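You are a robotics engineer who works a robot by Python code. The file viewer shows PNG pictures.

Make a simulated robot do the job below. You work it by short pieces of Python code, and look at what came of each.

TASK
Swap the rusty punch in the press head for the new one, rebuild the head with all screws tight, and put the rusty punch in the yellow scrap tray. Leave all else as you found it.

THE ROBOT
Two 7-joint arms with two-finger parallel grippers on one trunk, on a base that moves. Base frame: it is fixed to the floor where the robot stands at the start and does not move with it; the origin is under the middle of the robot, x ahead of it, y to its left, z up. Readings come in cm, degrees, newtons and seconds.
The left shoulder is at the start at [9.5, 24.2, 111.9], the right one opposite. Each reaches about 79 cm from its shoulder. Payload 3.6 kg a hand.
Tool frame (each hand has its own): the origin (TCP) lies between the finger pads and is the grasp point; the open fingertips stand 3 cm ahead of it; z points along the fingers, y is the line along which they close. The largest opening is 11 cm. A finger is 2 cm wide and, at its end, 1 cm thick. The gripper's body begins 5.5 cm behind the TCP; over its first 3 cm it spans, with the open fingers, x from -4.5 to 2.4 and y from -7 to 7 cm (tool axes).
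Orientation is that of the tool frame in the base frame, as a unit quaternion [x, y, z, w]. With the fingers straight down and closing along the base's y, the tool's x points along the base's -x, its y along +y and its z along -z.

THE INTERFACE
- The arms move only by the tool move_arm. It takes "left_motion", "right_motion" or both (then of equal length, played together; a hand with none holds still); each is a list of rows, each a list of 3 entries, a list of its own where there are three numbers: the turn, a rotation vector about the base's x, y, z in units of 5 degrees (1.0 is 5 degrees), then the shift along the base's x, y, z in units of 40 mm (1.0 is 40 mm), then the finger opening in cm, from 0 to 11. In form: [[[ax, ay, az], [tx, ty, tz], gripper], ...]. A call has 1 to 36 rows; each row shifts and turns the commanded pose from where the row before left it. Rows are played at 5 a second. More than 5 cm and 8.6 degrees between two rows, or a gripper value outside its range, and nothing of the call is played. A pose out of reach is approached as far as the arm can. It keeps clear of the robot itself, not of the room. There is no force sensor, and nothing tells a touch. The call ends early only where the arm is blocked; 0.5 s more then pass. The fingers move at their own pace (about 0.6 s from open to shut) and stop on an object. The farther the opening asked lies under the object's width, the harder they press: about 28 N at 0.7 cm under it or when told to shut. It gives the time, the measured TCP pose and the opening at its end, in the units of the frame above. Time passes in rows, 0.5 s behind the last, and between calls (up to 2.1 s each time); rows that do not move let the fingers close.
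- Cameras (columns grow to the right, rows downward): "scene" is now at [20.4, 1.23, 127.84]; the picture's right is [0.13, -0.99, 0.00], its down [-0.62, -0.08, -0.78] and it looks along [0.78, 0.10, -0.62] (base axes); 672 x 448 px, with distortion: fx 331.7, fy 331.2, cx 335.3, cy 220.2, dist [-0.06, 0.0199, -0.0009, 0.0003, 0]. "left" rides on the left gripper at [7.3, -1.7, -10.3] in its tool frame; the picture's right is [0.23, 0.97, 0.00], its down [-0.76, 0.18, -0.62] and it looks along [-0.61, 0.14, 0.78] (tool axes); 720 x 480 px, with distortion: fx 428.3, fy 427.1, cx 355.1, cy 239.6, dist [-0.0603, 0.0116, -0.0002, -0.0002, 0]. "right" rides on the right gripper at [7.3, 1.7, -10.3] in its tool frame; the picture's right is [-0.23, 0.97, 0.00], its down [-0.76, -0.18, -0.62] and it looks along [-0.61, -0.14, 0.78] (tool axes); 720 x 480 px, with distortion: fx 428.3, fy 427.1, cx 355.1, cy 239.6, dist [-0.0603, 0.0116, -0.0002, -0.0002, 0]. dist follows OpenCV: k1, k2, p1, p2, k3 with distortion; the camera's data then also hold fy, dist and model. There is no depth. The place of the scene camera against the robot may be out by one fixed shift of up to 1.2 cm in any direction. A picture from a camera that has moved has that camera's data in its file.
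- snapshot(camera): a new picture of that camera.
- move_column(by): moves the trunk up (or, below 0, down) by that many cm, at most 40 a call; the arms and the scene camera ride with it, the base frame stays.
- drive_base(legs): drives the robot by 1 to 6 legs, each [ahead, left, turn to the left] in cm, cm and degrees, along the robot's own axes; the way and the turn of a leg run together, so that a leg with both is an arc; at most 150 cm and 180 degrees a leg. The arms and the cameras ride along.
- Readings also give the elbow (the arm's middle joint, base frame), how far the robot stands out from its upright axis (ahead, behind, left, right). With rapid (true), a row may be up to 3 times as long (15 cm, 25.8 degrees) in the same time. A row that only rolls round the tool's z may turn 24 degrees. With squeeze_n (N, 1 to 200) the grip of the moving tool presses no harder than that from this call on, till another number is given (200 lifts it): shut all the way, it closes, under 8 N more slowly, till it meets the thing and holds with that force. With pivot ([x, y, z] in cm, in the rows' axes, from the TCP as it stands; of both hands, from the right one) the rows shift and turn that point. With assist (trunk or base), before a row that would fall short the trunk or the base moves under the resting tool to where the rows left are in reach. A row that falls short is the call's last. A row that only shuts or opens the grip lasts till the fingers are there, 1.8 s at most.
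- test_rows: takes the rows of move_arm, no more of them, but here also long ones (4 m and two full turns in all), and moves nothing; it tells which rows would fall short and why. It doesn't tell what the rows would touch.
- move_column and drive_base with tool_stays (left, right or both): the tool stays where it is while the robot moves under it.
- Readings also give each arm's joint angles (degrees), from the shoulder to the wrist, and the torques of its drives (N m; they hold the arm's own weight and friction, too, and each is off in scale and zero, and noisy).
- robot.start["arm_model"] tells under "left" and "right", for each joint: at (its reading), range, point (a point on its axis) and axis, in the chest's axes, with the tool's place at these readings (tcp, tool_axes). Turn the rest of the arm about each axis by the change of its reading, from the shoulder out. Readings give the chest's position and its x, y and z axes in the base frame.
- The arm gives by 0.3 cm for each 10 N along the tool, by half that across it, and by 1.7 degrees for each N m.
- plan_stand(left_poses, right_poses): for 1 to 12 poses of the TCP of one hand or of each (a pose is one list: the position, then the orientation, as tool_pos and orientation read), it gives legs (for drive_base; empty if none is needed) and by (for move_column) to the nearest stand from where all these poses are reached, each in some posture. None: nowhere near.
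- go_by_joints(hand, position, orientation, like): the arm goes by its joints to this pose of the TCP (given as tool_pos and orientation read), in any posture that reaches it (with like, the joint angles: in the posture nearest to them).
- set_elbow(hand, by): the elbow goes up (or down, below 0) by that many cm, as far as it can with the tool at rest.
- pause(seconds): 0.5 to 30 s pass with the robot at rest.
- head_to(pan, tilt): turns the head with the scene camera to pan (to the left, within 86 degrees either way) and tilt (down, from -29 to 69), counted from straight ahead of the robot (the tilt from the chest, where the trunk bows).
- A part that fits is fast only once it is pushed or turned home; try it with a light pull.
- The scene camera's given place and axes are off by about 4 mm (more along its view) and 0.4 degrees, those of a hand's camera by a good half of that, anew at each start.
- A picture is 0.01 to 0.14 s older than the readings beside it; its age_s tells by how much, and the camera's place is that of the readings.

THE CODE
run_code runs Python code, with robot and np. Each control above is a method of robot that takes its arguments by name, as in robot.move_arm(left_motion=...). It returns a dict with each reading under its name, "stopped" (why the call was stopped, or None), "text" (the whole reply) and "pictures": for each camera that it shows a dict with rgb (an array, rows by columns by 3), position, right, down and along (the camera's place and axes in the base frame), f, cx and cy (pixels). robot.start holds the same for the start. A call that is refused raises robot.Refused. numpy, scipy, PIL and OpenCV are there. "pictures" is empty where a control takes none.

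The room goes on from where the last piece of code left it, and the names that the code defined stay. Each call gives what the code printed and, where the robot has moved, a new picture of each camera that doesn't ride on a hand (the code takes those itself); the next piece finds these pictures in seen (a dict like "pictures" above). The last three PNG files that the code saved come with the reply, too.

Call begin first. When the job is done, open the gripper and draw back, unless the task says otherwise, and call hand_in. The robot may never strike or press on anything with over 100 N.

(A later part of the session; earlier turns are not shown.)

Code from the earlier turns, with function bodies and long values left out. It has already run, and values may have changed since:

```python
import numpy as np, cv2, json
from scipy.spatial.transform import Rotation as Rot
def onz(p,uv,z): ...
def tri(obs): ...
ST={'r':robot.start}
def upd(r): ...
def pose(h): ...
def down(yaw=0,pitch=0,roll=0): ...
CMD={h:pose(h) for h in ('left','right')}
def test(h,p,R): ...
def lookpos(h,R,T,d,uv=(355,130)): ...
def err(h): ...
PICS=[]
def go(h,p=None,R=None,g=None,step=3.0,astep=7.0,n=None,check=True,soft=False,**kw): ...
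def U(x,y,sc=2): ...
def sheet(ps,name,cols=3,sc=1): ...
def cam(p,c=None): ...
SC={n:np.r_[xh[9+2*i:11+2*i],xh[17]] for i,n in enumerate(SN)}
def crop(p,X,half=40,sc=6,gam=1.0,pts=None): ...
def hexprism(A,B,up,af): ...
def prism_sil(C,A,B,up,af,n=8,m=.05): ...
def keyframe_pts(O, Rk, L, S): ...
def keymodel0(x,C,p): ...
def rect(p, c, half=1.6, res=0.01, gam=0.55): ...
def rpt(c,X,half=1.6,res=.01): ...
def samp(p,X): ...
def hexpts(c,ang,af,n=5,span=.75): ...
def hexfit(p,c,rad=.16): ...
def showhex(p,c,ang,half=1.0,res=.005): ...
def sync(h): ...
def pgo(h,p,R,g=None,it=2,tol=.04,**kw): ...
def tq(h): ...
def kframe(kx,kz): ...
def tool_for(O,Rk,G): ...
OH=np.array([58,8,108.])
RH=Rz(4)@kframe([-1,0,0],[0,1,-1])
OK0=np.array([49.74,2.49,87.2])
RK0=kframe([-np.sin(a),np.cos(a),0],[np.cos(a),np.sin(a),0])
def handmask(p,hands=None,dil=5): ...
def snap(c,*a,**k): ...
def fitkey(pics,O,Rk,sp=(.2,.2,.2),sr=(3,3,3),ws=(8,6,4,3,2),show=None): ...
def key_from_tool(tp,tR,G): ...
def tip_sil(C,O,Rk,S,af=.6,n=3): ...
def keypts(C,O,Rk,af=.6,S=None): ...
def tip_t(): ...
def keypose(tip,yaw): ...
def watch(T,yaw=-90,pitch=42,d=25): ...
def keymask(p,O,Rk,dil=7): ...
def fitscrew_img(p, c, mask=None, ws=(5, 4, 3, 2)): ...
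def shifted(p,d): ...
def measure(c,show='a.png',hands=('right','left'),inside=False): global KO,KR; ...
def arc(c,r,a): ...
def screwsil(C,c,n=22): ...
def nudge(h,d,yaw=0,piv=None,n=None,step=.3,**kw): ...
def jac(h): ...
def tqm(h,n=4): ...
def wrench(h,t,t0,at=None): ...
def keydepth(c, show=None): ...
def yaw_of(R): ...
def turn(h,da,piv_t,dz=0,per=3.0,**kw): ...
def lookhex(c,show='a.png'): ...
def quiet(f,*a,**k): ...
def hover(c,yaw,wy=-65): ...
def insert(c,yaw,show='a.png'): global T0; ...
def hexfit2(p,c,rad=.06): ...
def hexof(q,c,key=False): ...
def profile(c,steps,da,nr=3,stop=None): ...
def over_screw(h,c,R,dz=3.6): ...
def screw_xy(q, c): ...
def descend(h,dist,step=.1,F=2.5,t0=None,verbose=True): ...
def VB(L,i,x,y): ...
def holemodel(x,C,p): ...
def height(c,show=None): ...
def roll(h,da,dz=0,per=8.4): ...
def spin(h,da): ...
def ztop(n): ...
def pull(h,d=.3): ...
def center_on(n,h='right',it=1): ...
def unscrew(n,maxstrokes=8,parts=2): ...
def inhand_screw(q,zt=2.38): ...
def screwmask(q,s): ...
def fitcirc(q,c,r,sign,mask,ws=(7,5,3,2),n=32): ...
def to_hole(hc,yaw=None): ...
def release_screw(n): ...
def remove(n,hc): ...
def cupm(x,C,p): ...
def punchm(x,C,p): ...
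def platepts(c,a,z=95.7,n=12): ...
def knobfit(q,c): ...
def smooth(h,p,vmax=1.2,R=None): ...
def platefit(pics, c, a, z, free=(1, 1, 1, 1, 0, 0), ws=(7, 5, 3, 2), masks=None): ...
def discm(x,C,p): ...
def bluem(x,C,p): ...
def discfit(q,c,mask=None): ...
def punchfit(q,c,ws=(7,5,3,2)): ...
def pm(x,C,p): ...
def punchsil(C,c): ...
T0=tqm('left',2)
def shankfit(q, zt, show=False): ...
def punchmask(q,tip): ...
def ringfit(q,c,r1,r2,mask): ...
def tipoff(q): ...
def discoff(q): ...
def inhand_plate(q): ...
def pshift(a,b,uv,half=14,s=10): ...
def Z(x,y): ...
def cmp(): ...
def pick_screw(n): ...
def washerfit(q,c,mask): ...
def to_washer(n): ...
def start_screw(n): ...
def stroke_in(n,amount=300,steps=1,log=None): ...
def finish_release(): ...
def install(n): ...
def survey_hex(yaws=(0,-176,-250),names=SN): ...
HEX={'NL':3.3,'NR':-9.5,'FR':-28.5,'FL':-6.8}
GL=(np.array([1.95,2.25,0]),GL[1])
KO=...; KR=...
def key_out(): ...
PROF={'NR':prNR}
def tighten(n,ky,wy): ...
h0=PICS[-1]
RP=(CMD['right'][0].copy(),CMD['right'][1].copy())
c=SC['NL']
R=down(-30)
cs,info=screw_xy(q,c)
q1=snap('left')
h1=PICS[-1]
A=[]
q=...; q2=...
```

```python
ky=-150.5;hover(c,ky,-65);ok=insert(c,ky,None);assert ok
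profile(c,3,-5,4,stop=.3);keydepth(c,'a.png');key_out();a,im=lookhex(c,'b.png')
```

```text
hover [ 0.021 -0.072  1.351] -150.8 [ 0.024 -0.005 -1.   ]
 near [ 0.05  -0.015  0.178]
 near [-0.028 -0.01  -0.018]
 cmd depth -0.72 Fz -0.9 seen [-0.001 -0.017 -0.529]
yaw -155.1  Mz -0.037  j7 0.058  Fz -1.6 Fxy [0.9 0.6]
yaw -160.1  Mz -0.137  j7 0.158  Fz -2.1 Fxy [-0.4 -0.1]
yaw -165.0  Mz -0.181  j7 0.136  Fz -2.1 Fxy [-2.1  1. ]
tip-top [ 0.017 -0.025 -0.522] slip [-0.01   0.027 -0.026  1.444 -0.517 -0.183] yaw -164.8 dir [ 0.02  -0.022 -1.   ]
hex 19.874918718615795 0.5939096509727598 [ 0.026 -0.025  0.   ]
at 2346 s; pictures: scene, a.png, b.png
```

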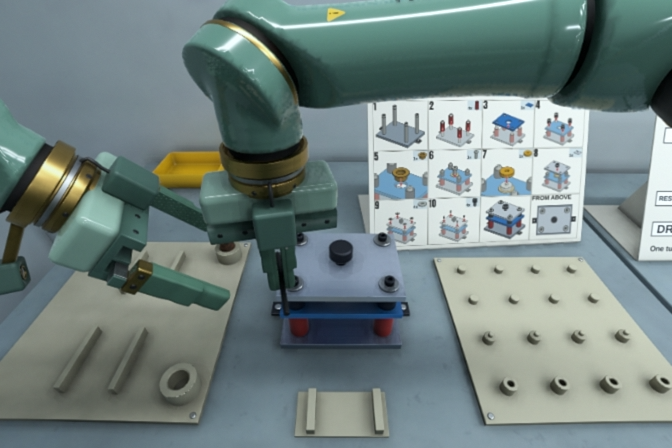

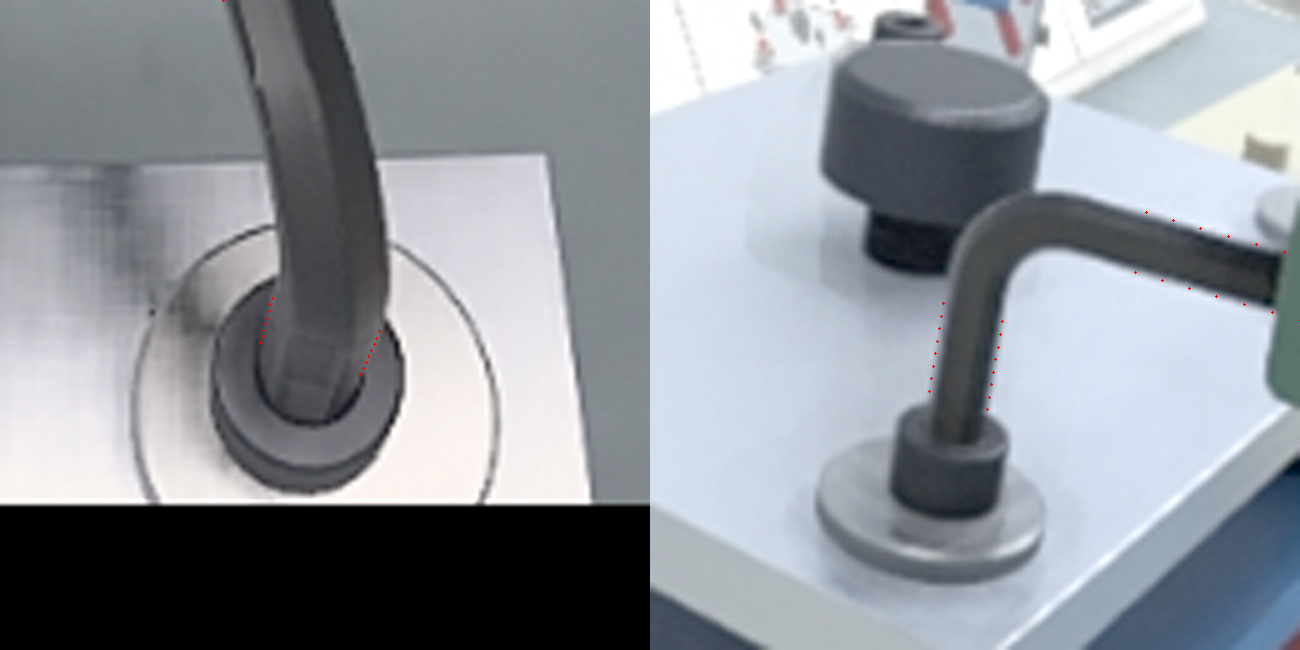

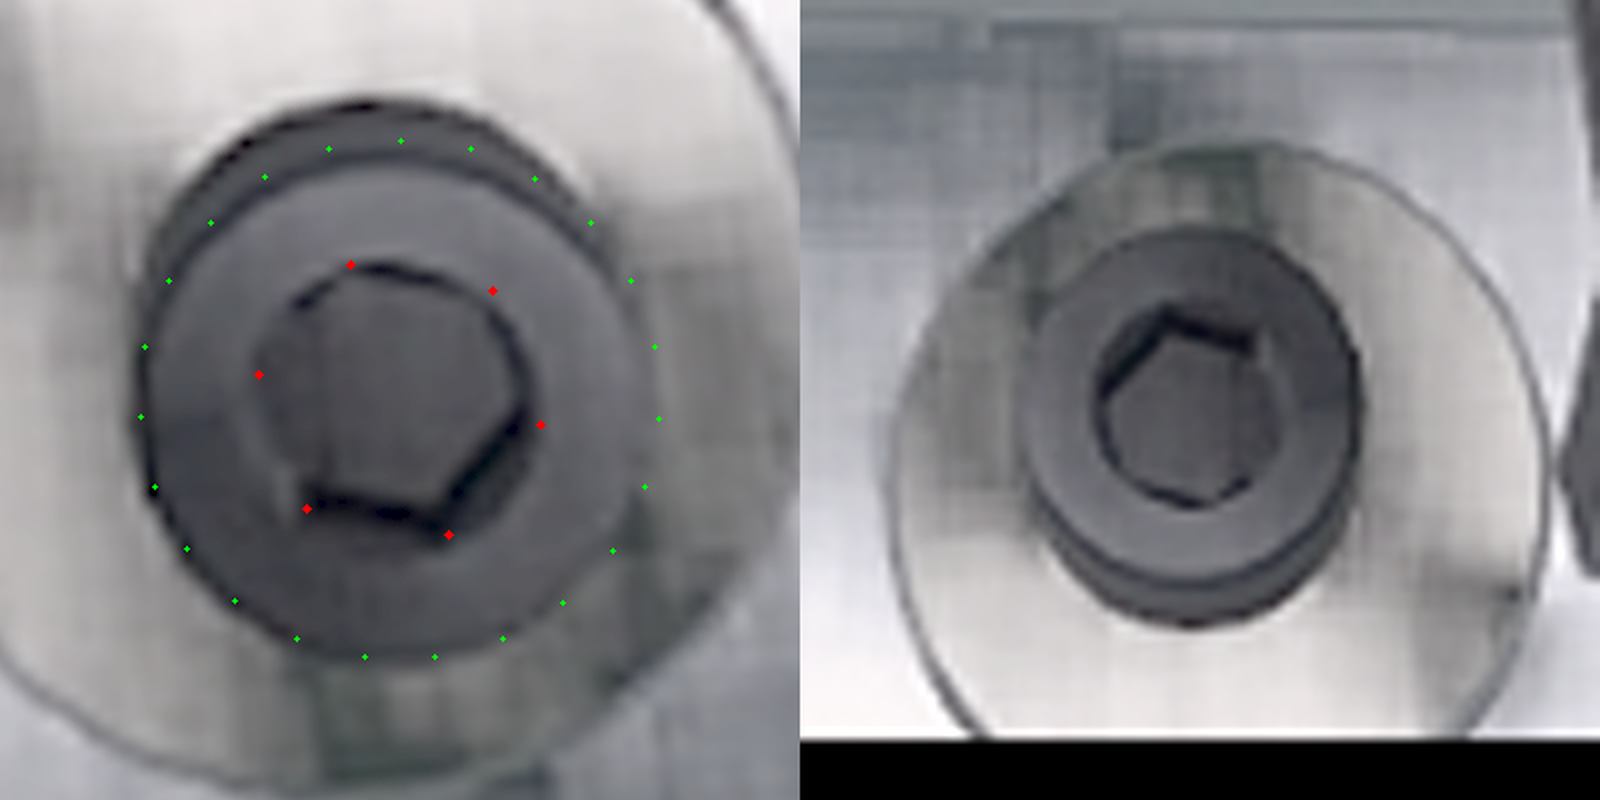

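```python
AIR={}
def air(n,ky):
    global T0
    c=SC[n];p,R=keypose(c+[0,0,1.6],ky);p0=CMD['right'][0]
    go('right',[p0[0],p0[1],106],check=False);go('right',[p[0],p[1],106],R,astep=8);go('right',p,R,step=1.2)
    nudge('right',[0,0,-.5],step=.2);T0=tqm('right',5);nudge('right',[0,0,-.5],step=.12)
    AIR[n]=quiet(profile,c,7,-6,4)
go('left',[54,32,110],down(-40,15))
for n in ('NL','FR','FL'):
    air(n,HEX[n]-120);print(n,'Mz',PROF[n][:,1],'\n  air',AIR[n][:,1],'\n  net',PROF[n][:,1]-AIR[n][:,1],'\n  j7 net',PROF[n][:,2]-AIR[n][:,2])
print(np.mean([PROF[n][:,1]-AIR[n][:,1] for n in AIR],0))
```

```text
NL Mz [-0.137 -0.142 -0.133 -0.125 -0.155 -0.175 -0.13 ] 
  air [-0.004  0.006 -0.003 -0.002  0.016  0.028  0.022] 
  net [-0.132 -0.148 -0.13  -0.123 -0.171 -0.203 -0.152] 
  j7 net [0.084 0.122 0.064 0.06  0.122 0.106 0.156]
FR Mz [-0.147 -0.142 -0.134 -0.168 -0.18  -0.164 -0.105] 
  air [0.015 0.019 0.032 0.032 0.056 0.054 0.078] 
  net [-0.162 -0.16  -0.167 -0.199 -0.236 -0.217 -0.183] 
  j7 net [0.004 0.09  0.088 0.126 0.142 0.18  0.13 ]
FL Mz [-0.14  -0.136 -0.168 -0.152 -0.15  -0.156 -0.125] 
  air [ 0.003  0.015 -0.003  0.005  0.011  0.026  0.034] 
  net [-0.142 -0.151 -0.165 -0.157 -0.161 -0.181 -0.159] 
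  j7 net [0.036 0.026 0.032 0.02  0.088 0.072 0.112]
[-0.146 -0.153 -0.154 -0.16  -0.189 -0.2   -0.165]
at 2431 s; pictures: scene
```

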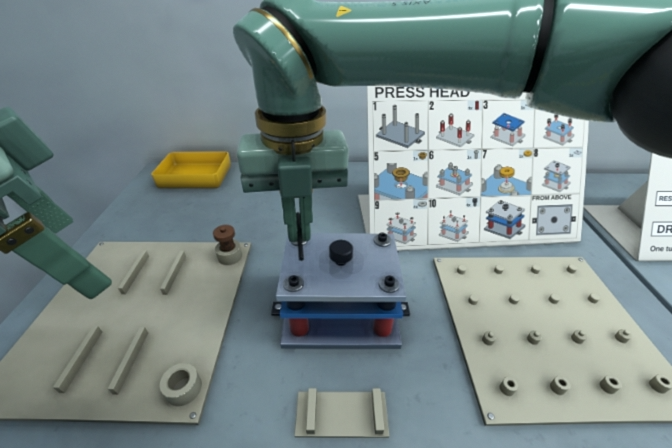

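```python
go('right',CMD['right'][0]+[0,0,6]);go('right',[56,-8,114],down(-176),astep=8)
GL=(np.array([2.0,2.25,0]),GL[1]);pl,Rl=tool_for(OH,RH,GL)
go('left',[57,22,114],down(0),astep=8.4);go('left',pl-8*Rl[:,2],Rl,g=11)
Rr=RH@KR.T;pr=OH-Rr@KO
go('right',pr-5*Rr[:,2],Rr);qr=pgo('right',pr,Rr,it=1)
go('left',pl-3*Rl[:,2],Rl,g=3.0);ql=sync('left');qr=snap('right')
O1,R1=fitkey([qr,ql],qr['tp']+qr['tR']@KO,qr['tR']@KR)
print(ql['tR'].T@(O1-ql['tp']),ql['tR'].T@R1,ql['tR'].T@(qr['tp']-ql['tp']))
A=[crop(p,OH+RH@[2.5,0,0],110,3,.6,keypts(cam(p)[0],O1,R1)[0]) for p in (qr,ql)]
Rm=Rot.from_rotvec(.75*Rot.from_matrix(R1@RH.T).as_rotvec()).as_matrix()@RH;Om=O1+R1[:,0]*2-Rm[:,0]*2
pl2,Rl2=tool_for(Om,Rm,GL);gap=(Rl2.T@(qr['tp']-pl2))[0];print('finger spacing',gap);assert gap>2.2
go('left',pl2-2*Rl2[:,2],Rl2,g=1.8,step=1,check=False);go('left',pl2,Rl2,step=.7,check=False)
ql=snap('left');qr=snap('right');A+=[crop(p,OH+RH@[2.5,0,0],110,3,.6) for p in (qr,ql)];sheet(A,'a.png',2)
```

```text
key fit [-0.006 -0.001 -0.079  1.248 -0.315  0.007] med 0.02 [30, 21]
[-2.043 -0.233  5.131] [[ 1.     0.008 -0.005]
 [ 0.004  0.02   1.   ]
 [ 0.008 -1.     0.02 ]] [ 2.354 -2.468  5.196]
finger spacing 2.3920205166247404
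at 2448 s; pictures: scene, a.png
```

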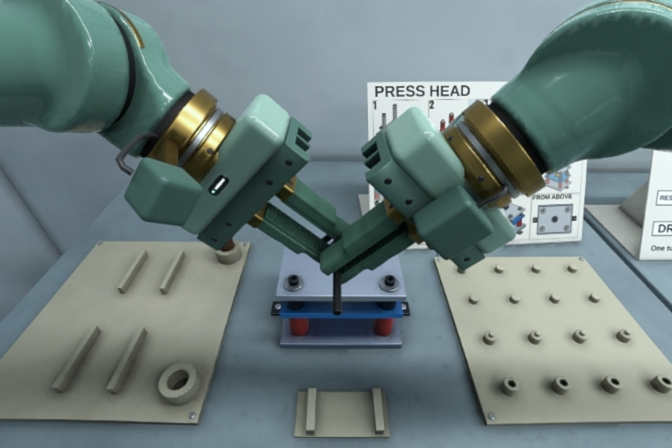

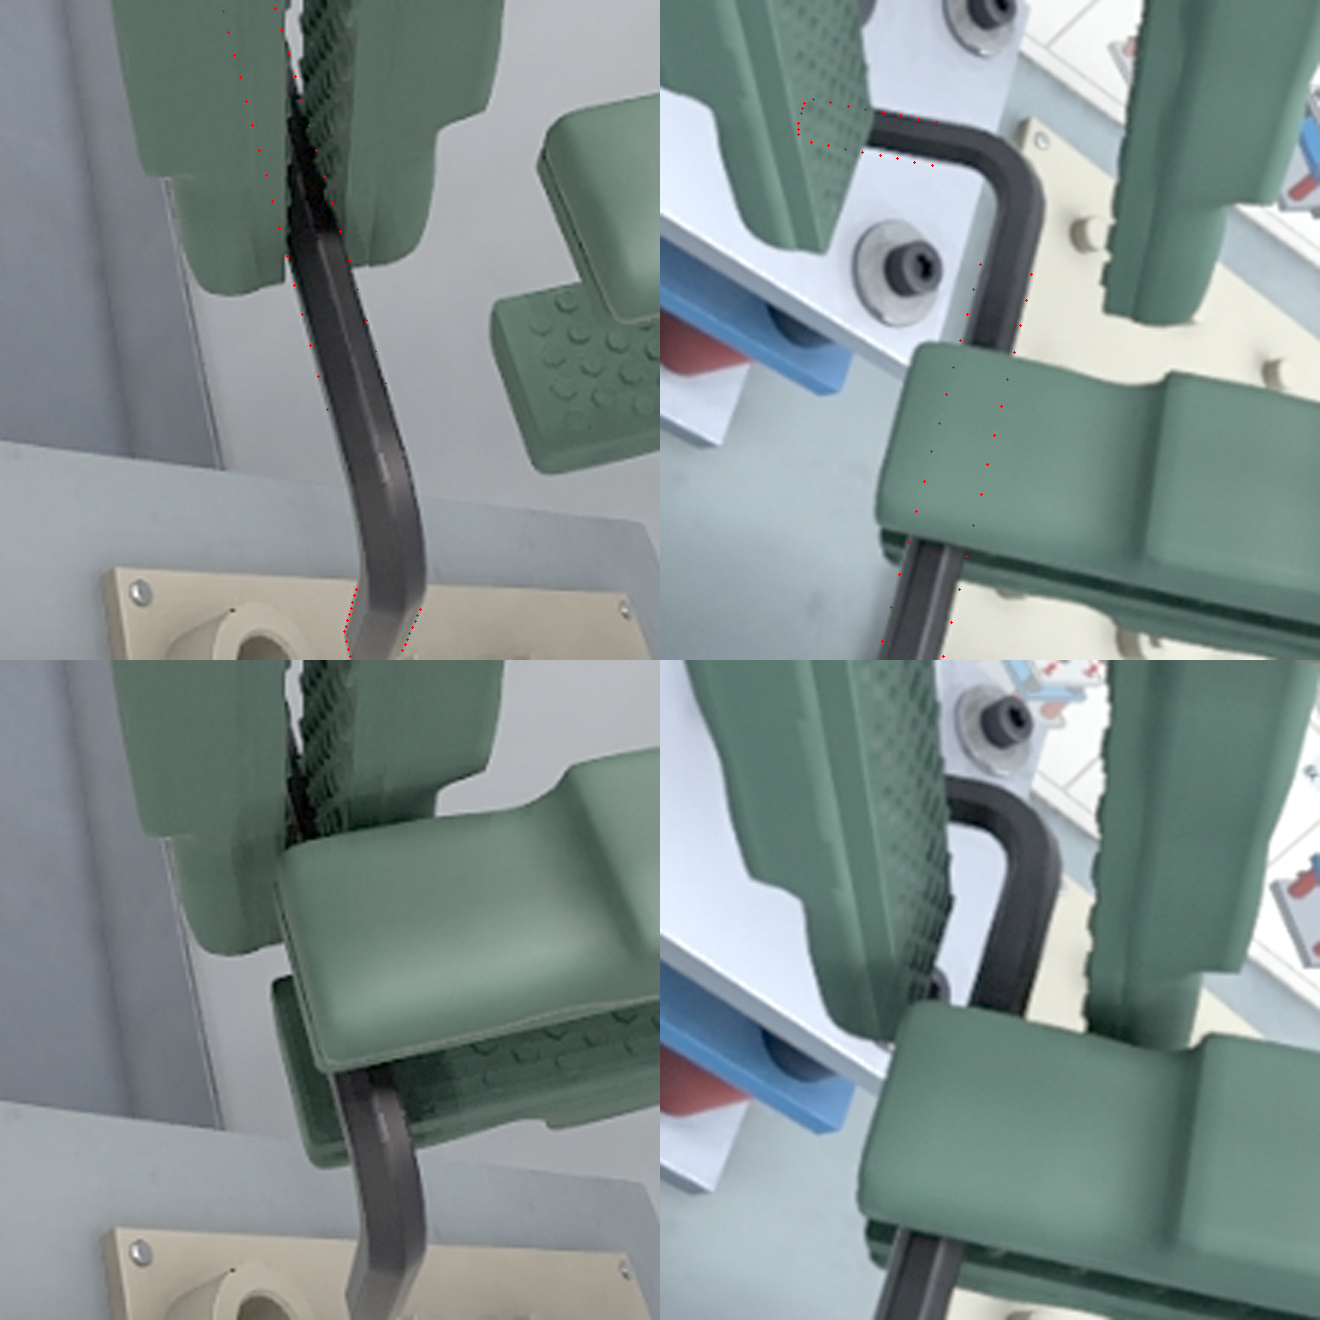

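```python
r=go('left',g=0,n=1,squeeze_n=15)
r=robot.pause(seconds=0.6);upd(r)
print(r['text'][:1500])
qr=snap('right');ql=snap('left')
from PIL import Image
Image.fromarray(np.hstack([np.rot90(qr['rgb'],2),np.rot90(ql['rgb'],2)])).save('a.png')
```

```text
clock: 2449.7
left_tool_pos: [55.84, 9.4, 109.76]
left_orientation: [-0.029, 0.92, -0.39, 0.015]
left_width: 0.64
left_joint angles: [127.2, 40.8, -97.4, 120.7, 136.4, -51.0, 86.3]
left_joint torques: [11.75, -0.87, 9.5, -0.67, 0.24, 0.74, 0.04]
left_elbow: [44.21, 50.35, 122.82]
right_tool_pos: [53.85, 5.94, 109.73]
right_orientation: [0.921, 0.032, -0.019, -0.388]
right_width: 0.48
right_joint angles: [113.0, 43.7, -79.9, 125.6, -84.3, 63.4, 65.5]
right_joint torques: [11.8, -0.09, 6.07, -2.18, -0.04, -0.46, 0.03]
right_elbow: [50.99, -35.9, 117.39]
trunk travel left (down, up): [-23.7, 52.6]
robot x, y, heading: [15.0, 5.43, 4.1]
stands out: [49.2, 30.8, 48.8, 50.3]
chest position: [22.19, 6.06, 112.72]
chest axes: [[0.9758, 0.0671, -0.2081], [-0.0686, 0.9976, 0.0], [0.2076, 0.0143, 0.9781]]
head pan, tilt: [0.0, 38.1]
at 2451 s; pictures: scene, a.png
```

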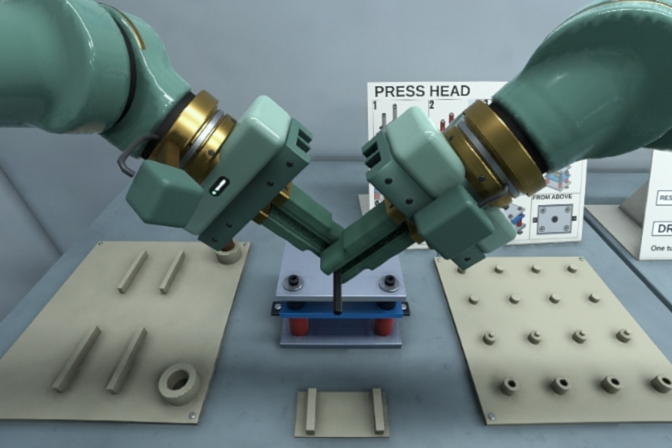

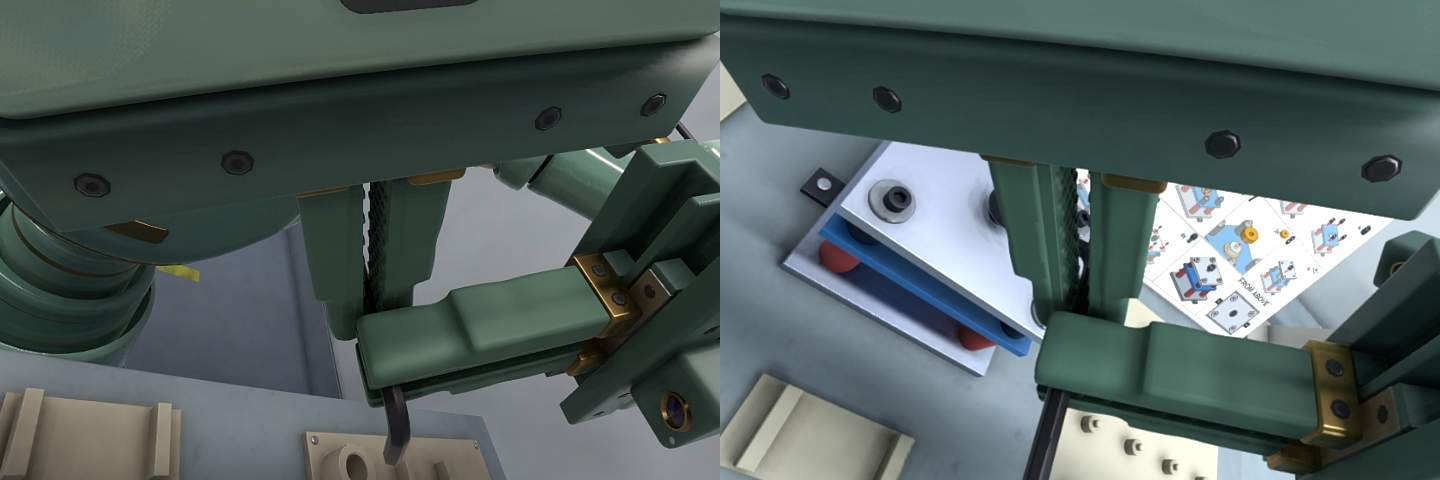

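```python
go('right',g=2.0,n=3);go('right',CMD['right'][0]-4*CMD['right'][1][:,2],step=1,check=False)
go('right',CMD['right'][0]-1*CMD['right'][1][:,2]+RH@[-1.5,1.5,0],g=6,check=False)
qr=sync('right');ql=sync('left');O3,R3=key_from_tool(ql['tp'],ql['tR'],GL);O4,R4=fitkey([qr,ql],O3,R3)
LKO=ql['tR'].T@(O4-ql['tp']);LKR=ql['tR'].T@R4
print(O3,O4,'\n',R3,'\n',R4,'\n',LKO,'\n',LKR)
Image.fromarray(np.hstack([np.rot90(qr['rgb'],2),np.rot90(ql['rgb'],2)])).save('a.png')
```

```text
key fit [-0.101 -0.09  -0.029  0.292 -0.347  0.022] med 0.04 [48, 22]
[ 57.912   7.955 108.196] [ 58.018   7.877 108.154] 
 [[-0.998 -0.05  -0.043]
 [-0.066  0.717  0.694]
 [-0.004  0.695 -0.719]] 
 [[-0.998 -0.05  -0.037]
 [-0.062  0.721  0.69 ]
 [-0.008  0.691 -0.723]] 
 [-2.101 -0.029  2.34 ] 
 [[ 1.    -0.    -0.006]
 [ 0.006  0.005  1.   ]
 [-0.    -1.     0.005]]
at 2455 s; pictures: scene, a.png
```

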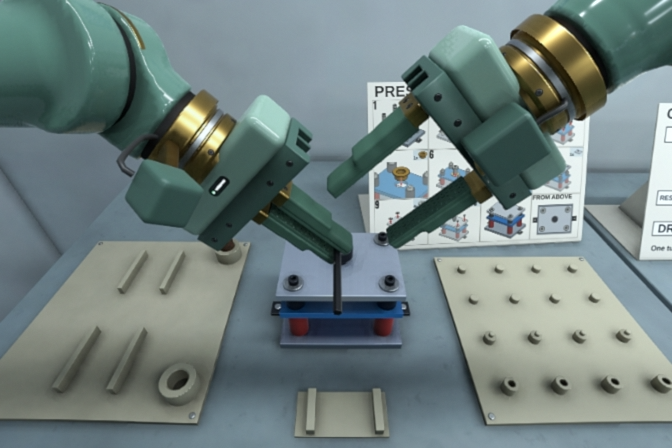

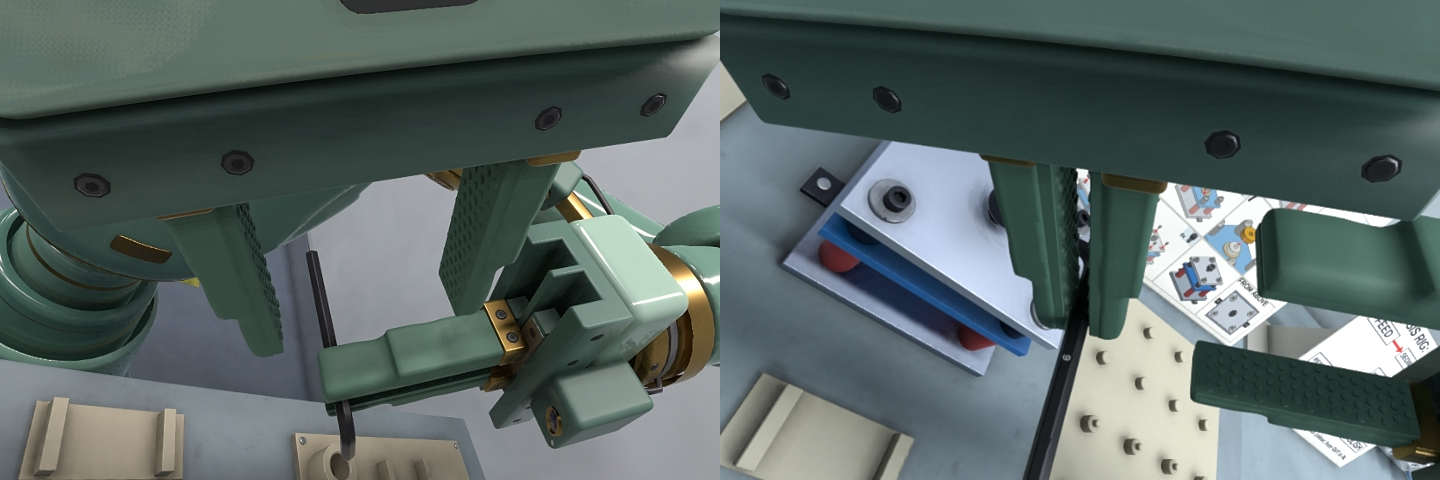

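```python
go('right',CMD['right'][0]-8*CMD['right'][1][:,2]);go('right',[52,-24,112],down(-176),astep=8.4)
go('left',[54,9,110],down(0),astep=8);Rp=RK0@LKR.T;pp=OK0-Rp@LKO
print(pp,Rp)
go('left',pp+[0,2,16],Rp,astep=8);go('left',pp+[0,0,4],Rp);ql=pgo('left',pp+[0,0,1.0],Rp)
ql=snap('left')
Image.fromarray(np.rot90(ql['rgb'],2)).save('a.png')
```

```text
[49.621  4.588 89.539] [[-0.064  0.998  0.005]
 [ 0.998  0.064 -0.   ]
 [-0.     0.005 -1.   ]]
at 2468 s; pictures: scene, a.png
```

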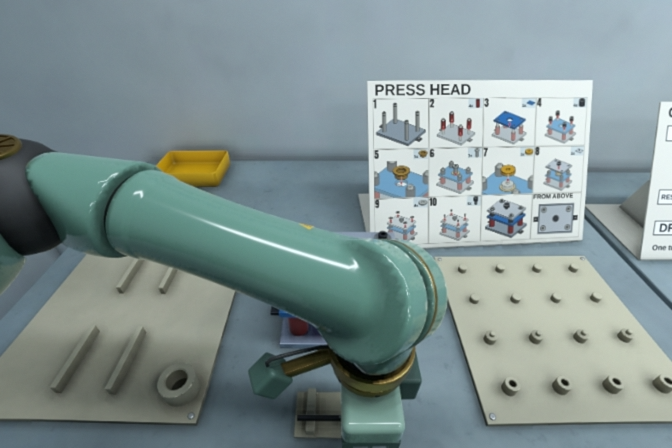

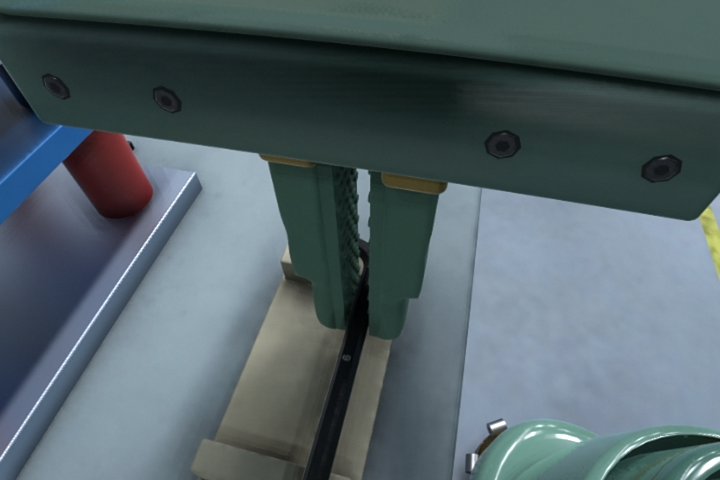

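```python
nudge('left',[0,0,-.55]);z,w=descend('left',.75,.1,2.2)
print(z,w,pose('left')[0])
ql=snap('left')
Image.fromarray(np.rot90(ql['rgb'],2)).save('a.png')
```

```text
descend [(0.1, -0.0), (0.2, 0.5), (0.3, 0.3), (0.4, 0.5), (0.5, 0.3), (0.6, -4.4)] w [-1.517  0.125 -4.417 -0.124 -0.139 -0.003]
0.6 [-1.517  0.125 -4.417 -0.124 -0.139 -0.003] [49.5   4.54 89.37]
at 2478 s; pictures: scene, a.png
```

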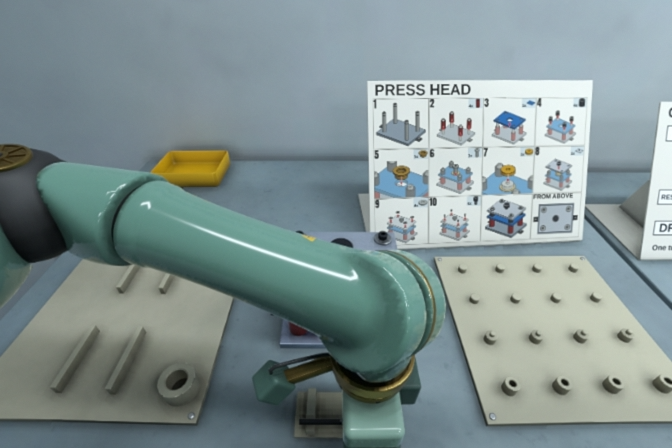

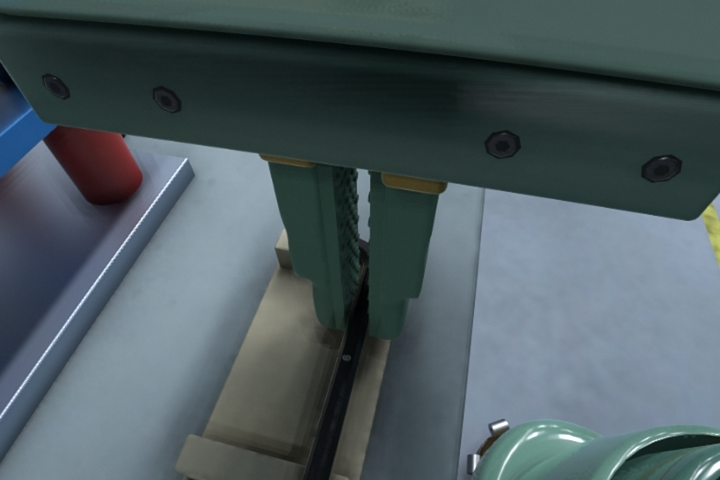

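```python
go('left',g=1.8,n=4);nudge('left',[0,0,2.5],step=.8);go('left',g=4,n=2)
ql=snap('left')
go('left',CMD['left'][0]+[0,2,15]);go('left',[54,30,110],down(-40),astep=8)
Image.fromarray(np.rot90(ql['rgb'],2)).save('a.png')
```

```text
at 2485 s; pictures: scene, a.png
```

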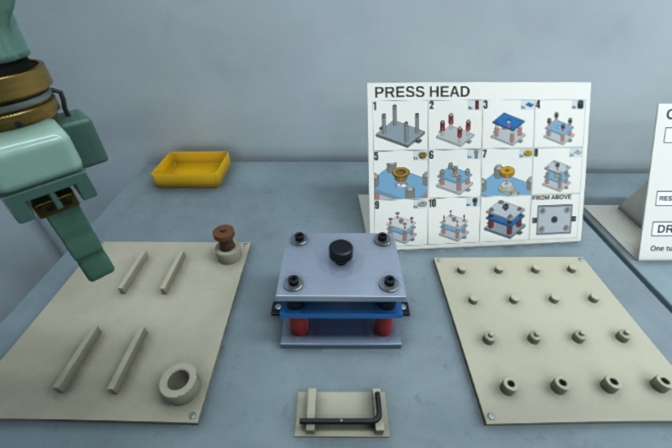

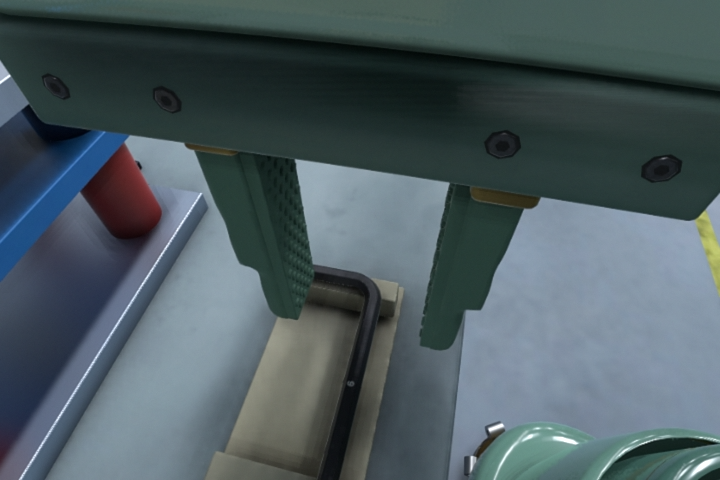

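```python
S=snap('scene')
im=S['rgb'][130:210,130:250];Image.fromarray(im).resize((1200,800),Image.BICUBIC).save('a.png')
for uv in [(152,180),(218,185),(228,165),(168,165)]: print(uv,onz(S,uv,85))
T=np.array([102,45,86.])
for yaw,pit in [(20,30),(20,50),(-160,0),(-160,-20)]:
    R=down(yaw,pit);p=lookpos('left',R,T,38,(355,90));print(yaw,pit,p,test('left',p,R)[:300])
print(pose('left'))
```

```text
(152, 180) [103.57   58.651  85.   ]
(218, 185) [102.255  40.609  85.   ]
(228, 165) [112.422  41.442  85.   ]
(168, 165) [111.507  58.19   85.   ]
20 30 [ 86.418  38.144 105.708] every row is in reach
20 50 [81.046 36.189 98.71 ] every row is in reach
-160 0 [106.184  47.707 111.562] left hand would fall short: row 6, 7, 8, 9, 10, 11, 12 (row 6: the arm is stretched; short by 0.5 cm and 1.0 degrees; no clear posture reaches the last pose from here; it does with the base 45.0 cm ahead and 0.0 to the left; with assist the robot looks for a place from which the rows are in reach)
-160 -20 [ 97.693  44.617 111.682] left hand would fall short: row 9, 10, 11, 12 (row 9: the arm is stretched; short by 3.1 cm and 8.0 degrees; no clear posture reaches the last pose from here; it does with the base 20.0 cm ahead and 0.0 to the left; with assist the robot looks for a place from which the rows are in reach)
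(array([ 53.88,  29.87, 109.79]), array([[-0.762,  0.647,  0.002],
       [ 0.647,  0.762,  0.006],
       [ 0.002,  0.006, -1.   ]]))
at 2485 s; pictures: scene, a.png
```

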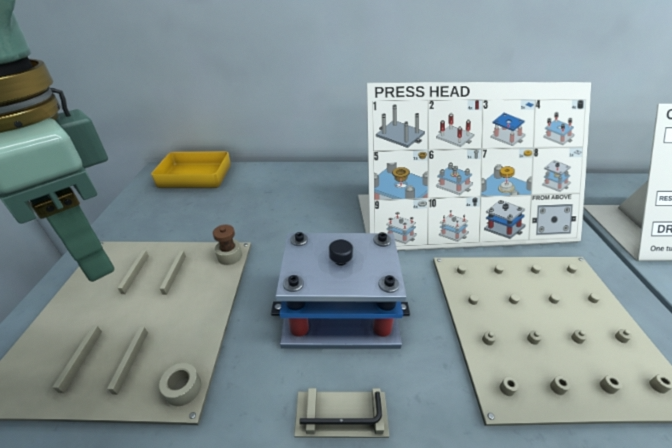

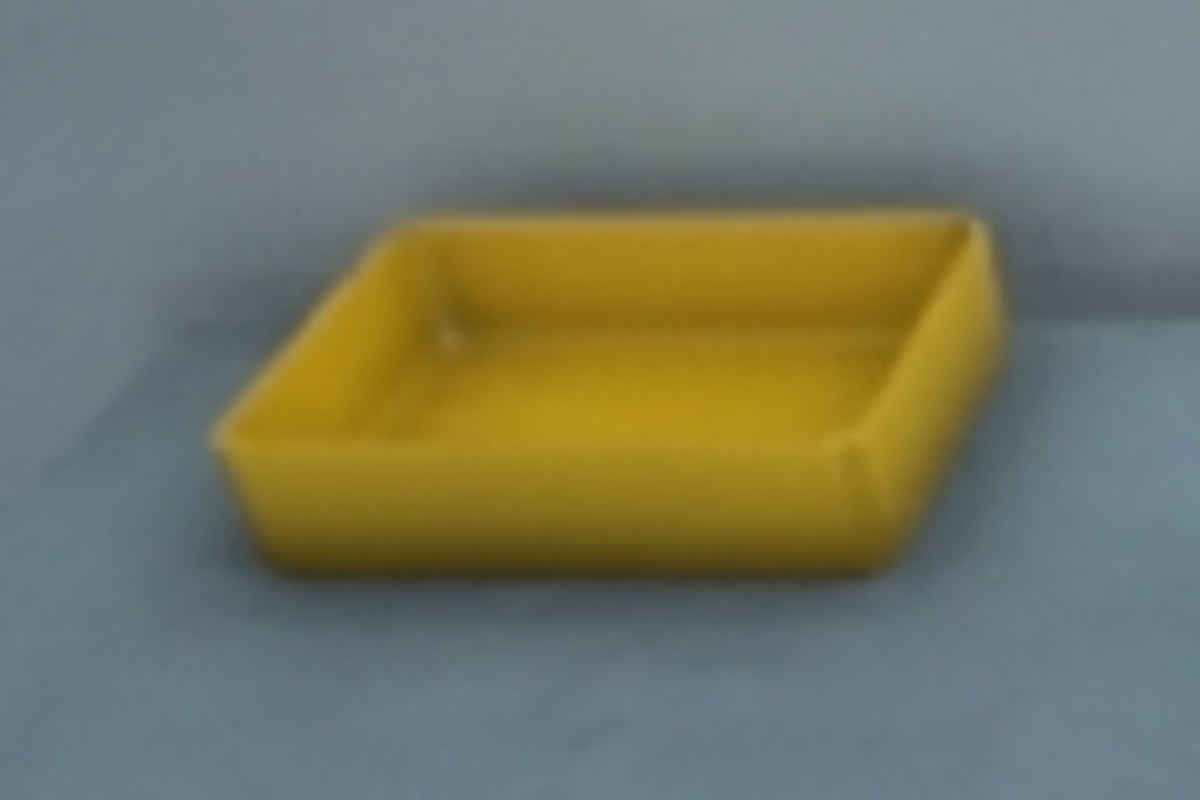

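```python
T=np.array([106,49,86.])
R=down(15,35);p=lookpos('left',R,T,40,(355,100));print(p)
go('left',[62,34,110],down(0,10),astep=8)
go('left',p,R,astep=7)
q1=sync('left');sheet([q1],'a.png',1,2)
def q4(R): return list(map(float,Rot.from_matrix(R).as_quat()))
for pit in (30,45,60,70):
  for yaw in (3.4,15):
    R=down(yaw,pit);P=np.array([105.5,48,87.])-R[:,2]*5
    try: print(pit,yaw,P,robot.plan_stand(left_poses=[list(map(float,P))+q4(R)])['text'])
    except Exception as e: print(e)
```

```text
[ 86.363  42.244 104.656]
30 3.4 [103.004  47.852  91.33 ] legs: [[22.5, 15.0, 0.0], [0.0, 0.0, -15.0]]
by: 10.0
30 15 [103.085  47.353  91.33 ] legs: [[22.5, 7.5, 0.0], [0.0, 0.0, -15.0]]
by: 10.0
45 3.4 [101.971  47.79   90.536] legs: [[22.5, 0.0, 0.0], [0.0, 0.0, -15.0]]
by: 10.0
45 15 [102.085  47.085  90.536] legs: [[22.5, 0.0, 0.0], [0.0, 0.0, -15.0]]
by: 10.0
60 3.4 [101.177  47.743  89.5  ] legs: [[7.5, 7.5, 0.0], [0.0, 0.0, -30.0]]
by: 0.0
60 15 [101.317  46.879  89.5  ] legs: [[7.5, 7.5, 0.0], [0.0, 0.0, -30.0]]
by: 0.0
70 3.4 [100.81   47.721  88.71 ] legs: [[0.0, 7.5, 0.0], [0.0, 0.0, -15.0]]
by: -20.0
70 15 [100.962  46.784  88.71 ] legs: [[0.0, 7.5, 0.0], [0.0, 0.0, -15.0]]
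by: -20.0
at 2490 s; pictures: scene, a.png
```

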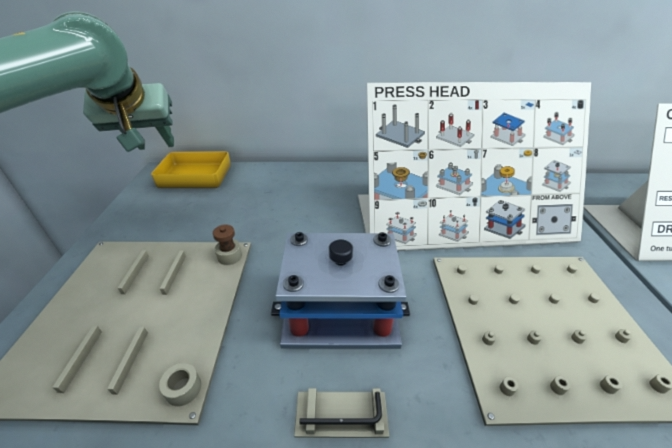

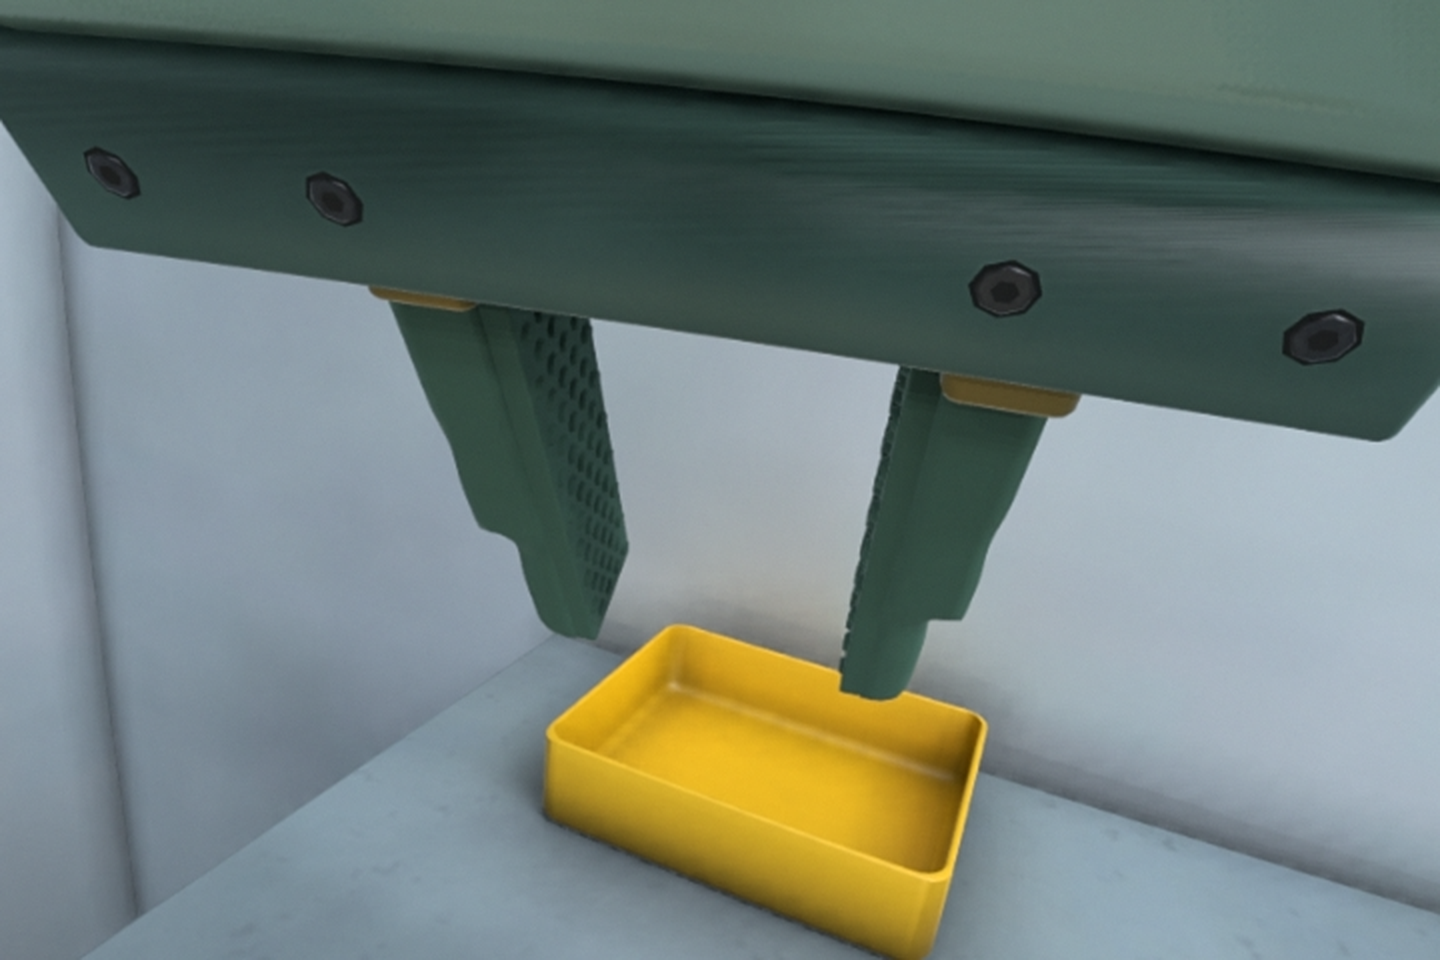

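```python
def SS(x,y): return (130+(x+.5)/10-.5,130+(y+.5)/10-.5)
prs=[((547,733),(213,440)),((678,624),(405,218)),((988,718),(982,214)),((944,876),(860,445))]
TC=[]
for a,b in prs:
    X,e=tri([(q1,U(*a)),(S,SS(*b))]);TC.append(X);print(X,e)
print('bottom',onz(q1,U(545,815),85),onz(q1,U(925,962),85))
print('table back',onz(q1,U(560,632),85),onz(q1,U(1000,775),85),onz(q1,U(1400,900),85))
am=robot.start['arm_model']['left'];print(am)
r=robot.pause(seconds=.5);print(r['text'])
```

```text
[95.345 51.784 92.029] [0.275, 0.275]
[103.036  50.887  93.388] [0.107, 0.107]
[108.463  39.023  90.926] [0.257, 0.257]
[98.558 38.683 90.332] [0.004, 0.004]
bottom [99.37  54.152 85.   ] [100.529  38.685  85.   ]
table back [112.405  62.996  85.   ] [113.695  38.139  85.   ] [114.561  21.101  85.   ]
{'at': [135.34, 52.7, -96.07, 103.5, 163.32, -132.54, 101.74], 'range': [[-66.0, 170.0], [-23.0, 147.0], [-147.0, 147.0], [2.0, 144.0], [-164.0, 164.0], [-164.0, 164.0], [-172.0, 172.0]], 'point': [[1.93, 17.36, 0.02], [1.93, 24.16, 0.02], [5.91, 31.61, 4.06], [17.05, 47.22, 14.9], [23.43, 41.96, 19.91], [33.49, 26.85, 27.24], [34.66, 26.84, 21.87]], 'axis': [[0.0, -1.0, -0.0001], [-0.7117, -0.0001, 0.7024], [-0.4257, -0.7954, -0.4314], [0.6487, 0.0641, -0.7584], [-0.5141, 0.7717, -0.3745], [-0.9347, 0.1755, 0.3091], [-0.2118, 0.0004, 0.9773]], 'slides': [False, False, False, False, False, False, False], 'tcp': [37.52, 26.84, 8.67], 'tool_axes': [[-0.9773, -0.001, -0.2118], [-0.001, 1.0, -0.0006], [0.2118, -0.0004, -0.9773]]}
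clock: 2490.6
left_tool_pos: [86.34, 42.21, 104.77]
left_orientation: [-0.125, 0.946, 0.043, 0.298]
left_width: 4.05
left_joint angles: [114.3, 34.5, -98.1, 60.9, 99.3, -78.9, 63.4]
left_joint torques: [16.09, -0.7, 7.97, 0.59, -0.23, 0.15, -0.01]
left_elbow: [47.98, 47.4, 117.93]
right_tool_pos: [52.09, -24.01, 112.2]
right_orientation: [0.999, 0.035, -0.002, -0.003]
right_width: 6.01
right_joint angles: [143.8, 72.7, -96.5, 125.0, -113.9, 141.0, 2.2]
right_joint torques: [7.79, -5.8, 5.25, -2.85, 0.02, -0.02, 0.03]
right_elbow: [36.82, -46.28, 120.19]
trunk travel left (down, up): [-23.7, 52.6]
robot x, y, heading: [15.0, 5.43, 4.1]
stands out: [77.0, 30.8, 46.2, 59.8]
chest position: [22.2, 6.0, 112.72]
chest axes: [[0.9761, 0.0671, -0.2068], [-0.0686, 0.9976, 0.0], [0.2063, 0.0141, 0.9784]]
head pan, tilt: [0.0, 38.1]
at 2491 s; pictures: scene
```

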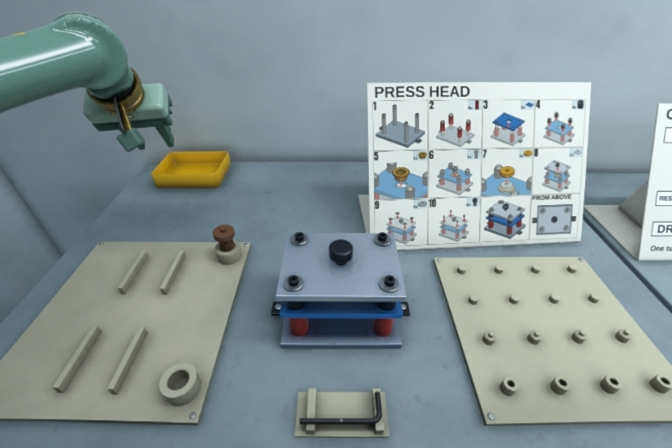

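```python
T=np.array([105,46.5,86.])
R=down(50,40);p=lookpos('left',R,T,36,(355,85));print(p,test('left',p,R))
go('left',p,R,astep=6,step=2)
q2=sync('left');sheet([q2],'a.png',1,2)
```

```text
[ 93.938  31.945 101.74 ] left hand would fall short: row 9, 10, 11, 12 (row 9: the arm is stretched; short by 0.7 cm and 2.0 degrees; no clear posture reaches the last pose from here; it does with the base 10.0 cm ahead and 0.0 to the left; with assist the robot looks for a place from which the rows are in reach)
Traceback (most recent call last):
  File "code125", line 3, in <module>
    go('left',p,R,astep=6,step=2)
    ~~^^^^^^^^^^^^^^^^^^^^^^^^^^^
  File "code8", line 40, in go
    if 'every row is in reach' not in t: raise Short(t)
                                         ^^^^^^^^^^^^^^
Short: left hand would fall short: row 6, 7 (row 6: the arm is stretched; short by 1.8 cm and 5.0 degrees; no clear posture reaches the last pose from here; it does with the base 10.0 cm ahead and 0.0 to the left; with assist the robot looks for a place from which the rows are in reach)
at 2491 s; pictures: scene
```

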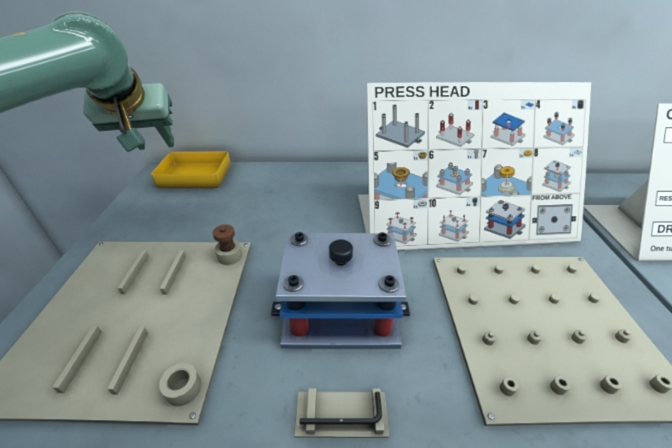

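```python
R=down(35,22);p=lookpos('left',R,T,50,(355,100));print(p,test('left',p,R))
p=np.array([83,32,114.]);print(test('left',p,R))
go('left',p,R,astep=6,step=2)
q2=sync('left');sheet([q2],'a.png',1,2)
```

```text
[ 87.727  31.67  116.249] left hand would fall short: row 9, 10, 11, 12 (row 9: the arm is stretched; short by 0.6 cm and 1.0 degrees; no clear posture reaches the last pose from here; it does with the base 10.0 cm ahead and 0.0 to the left; it does with the tool turned by [17.0, -25.0, 0.0] degrees about the base axes; with assist the robot looks for a place from which the rows are in reach)
every row is in reach
at 2493 s; pictures: scene, a.png
```

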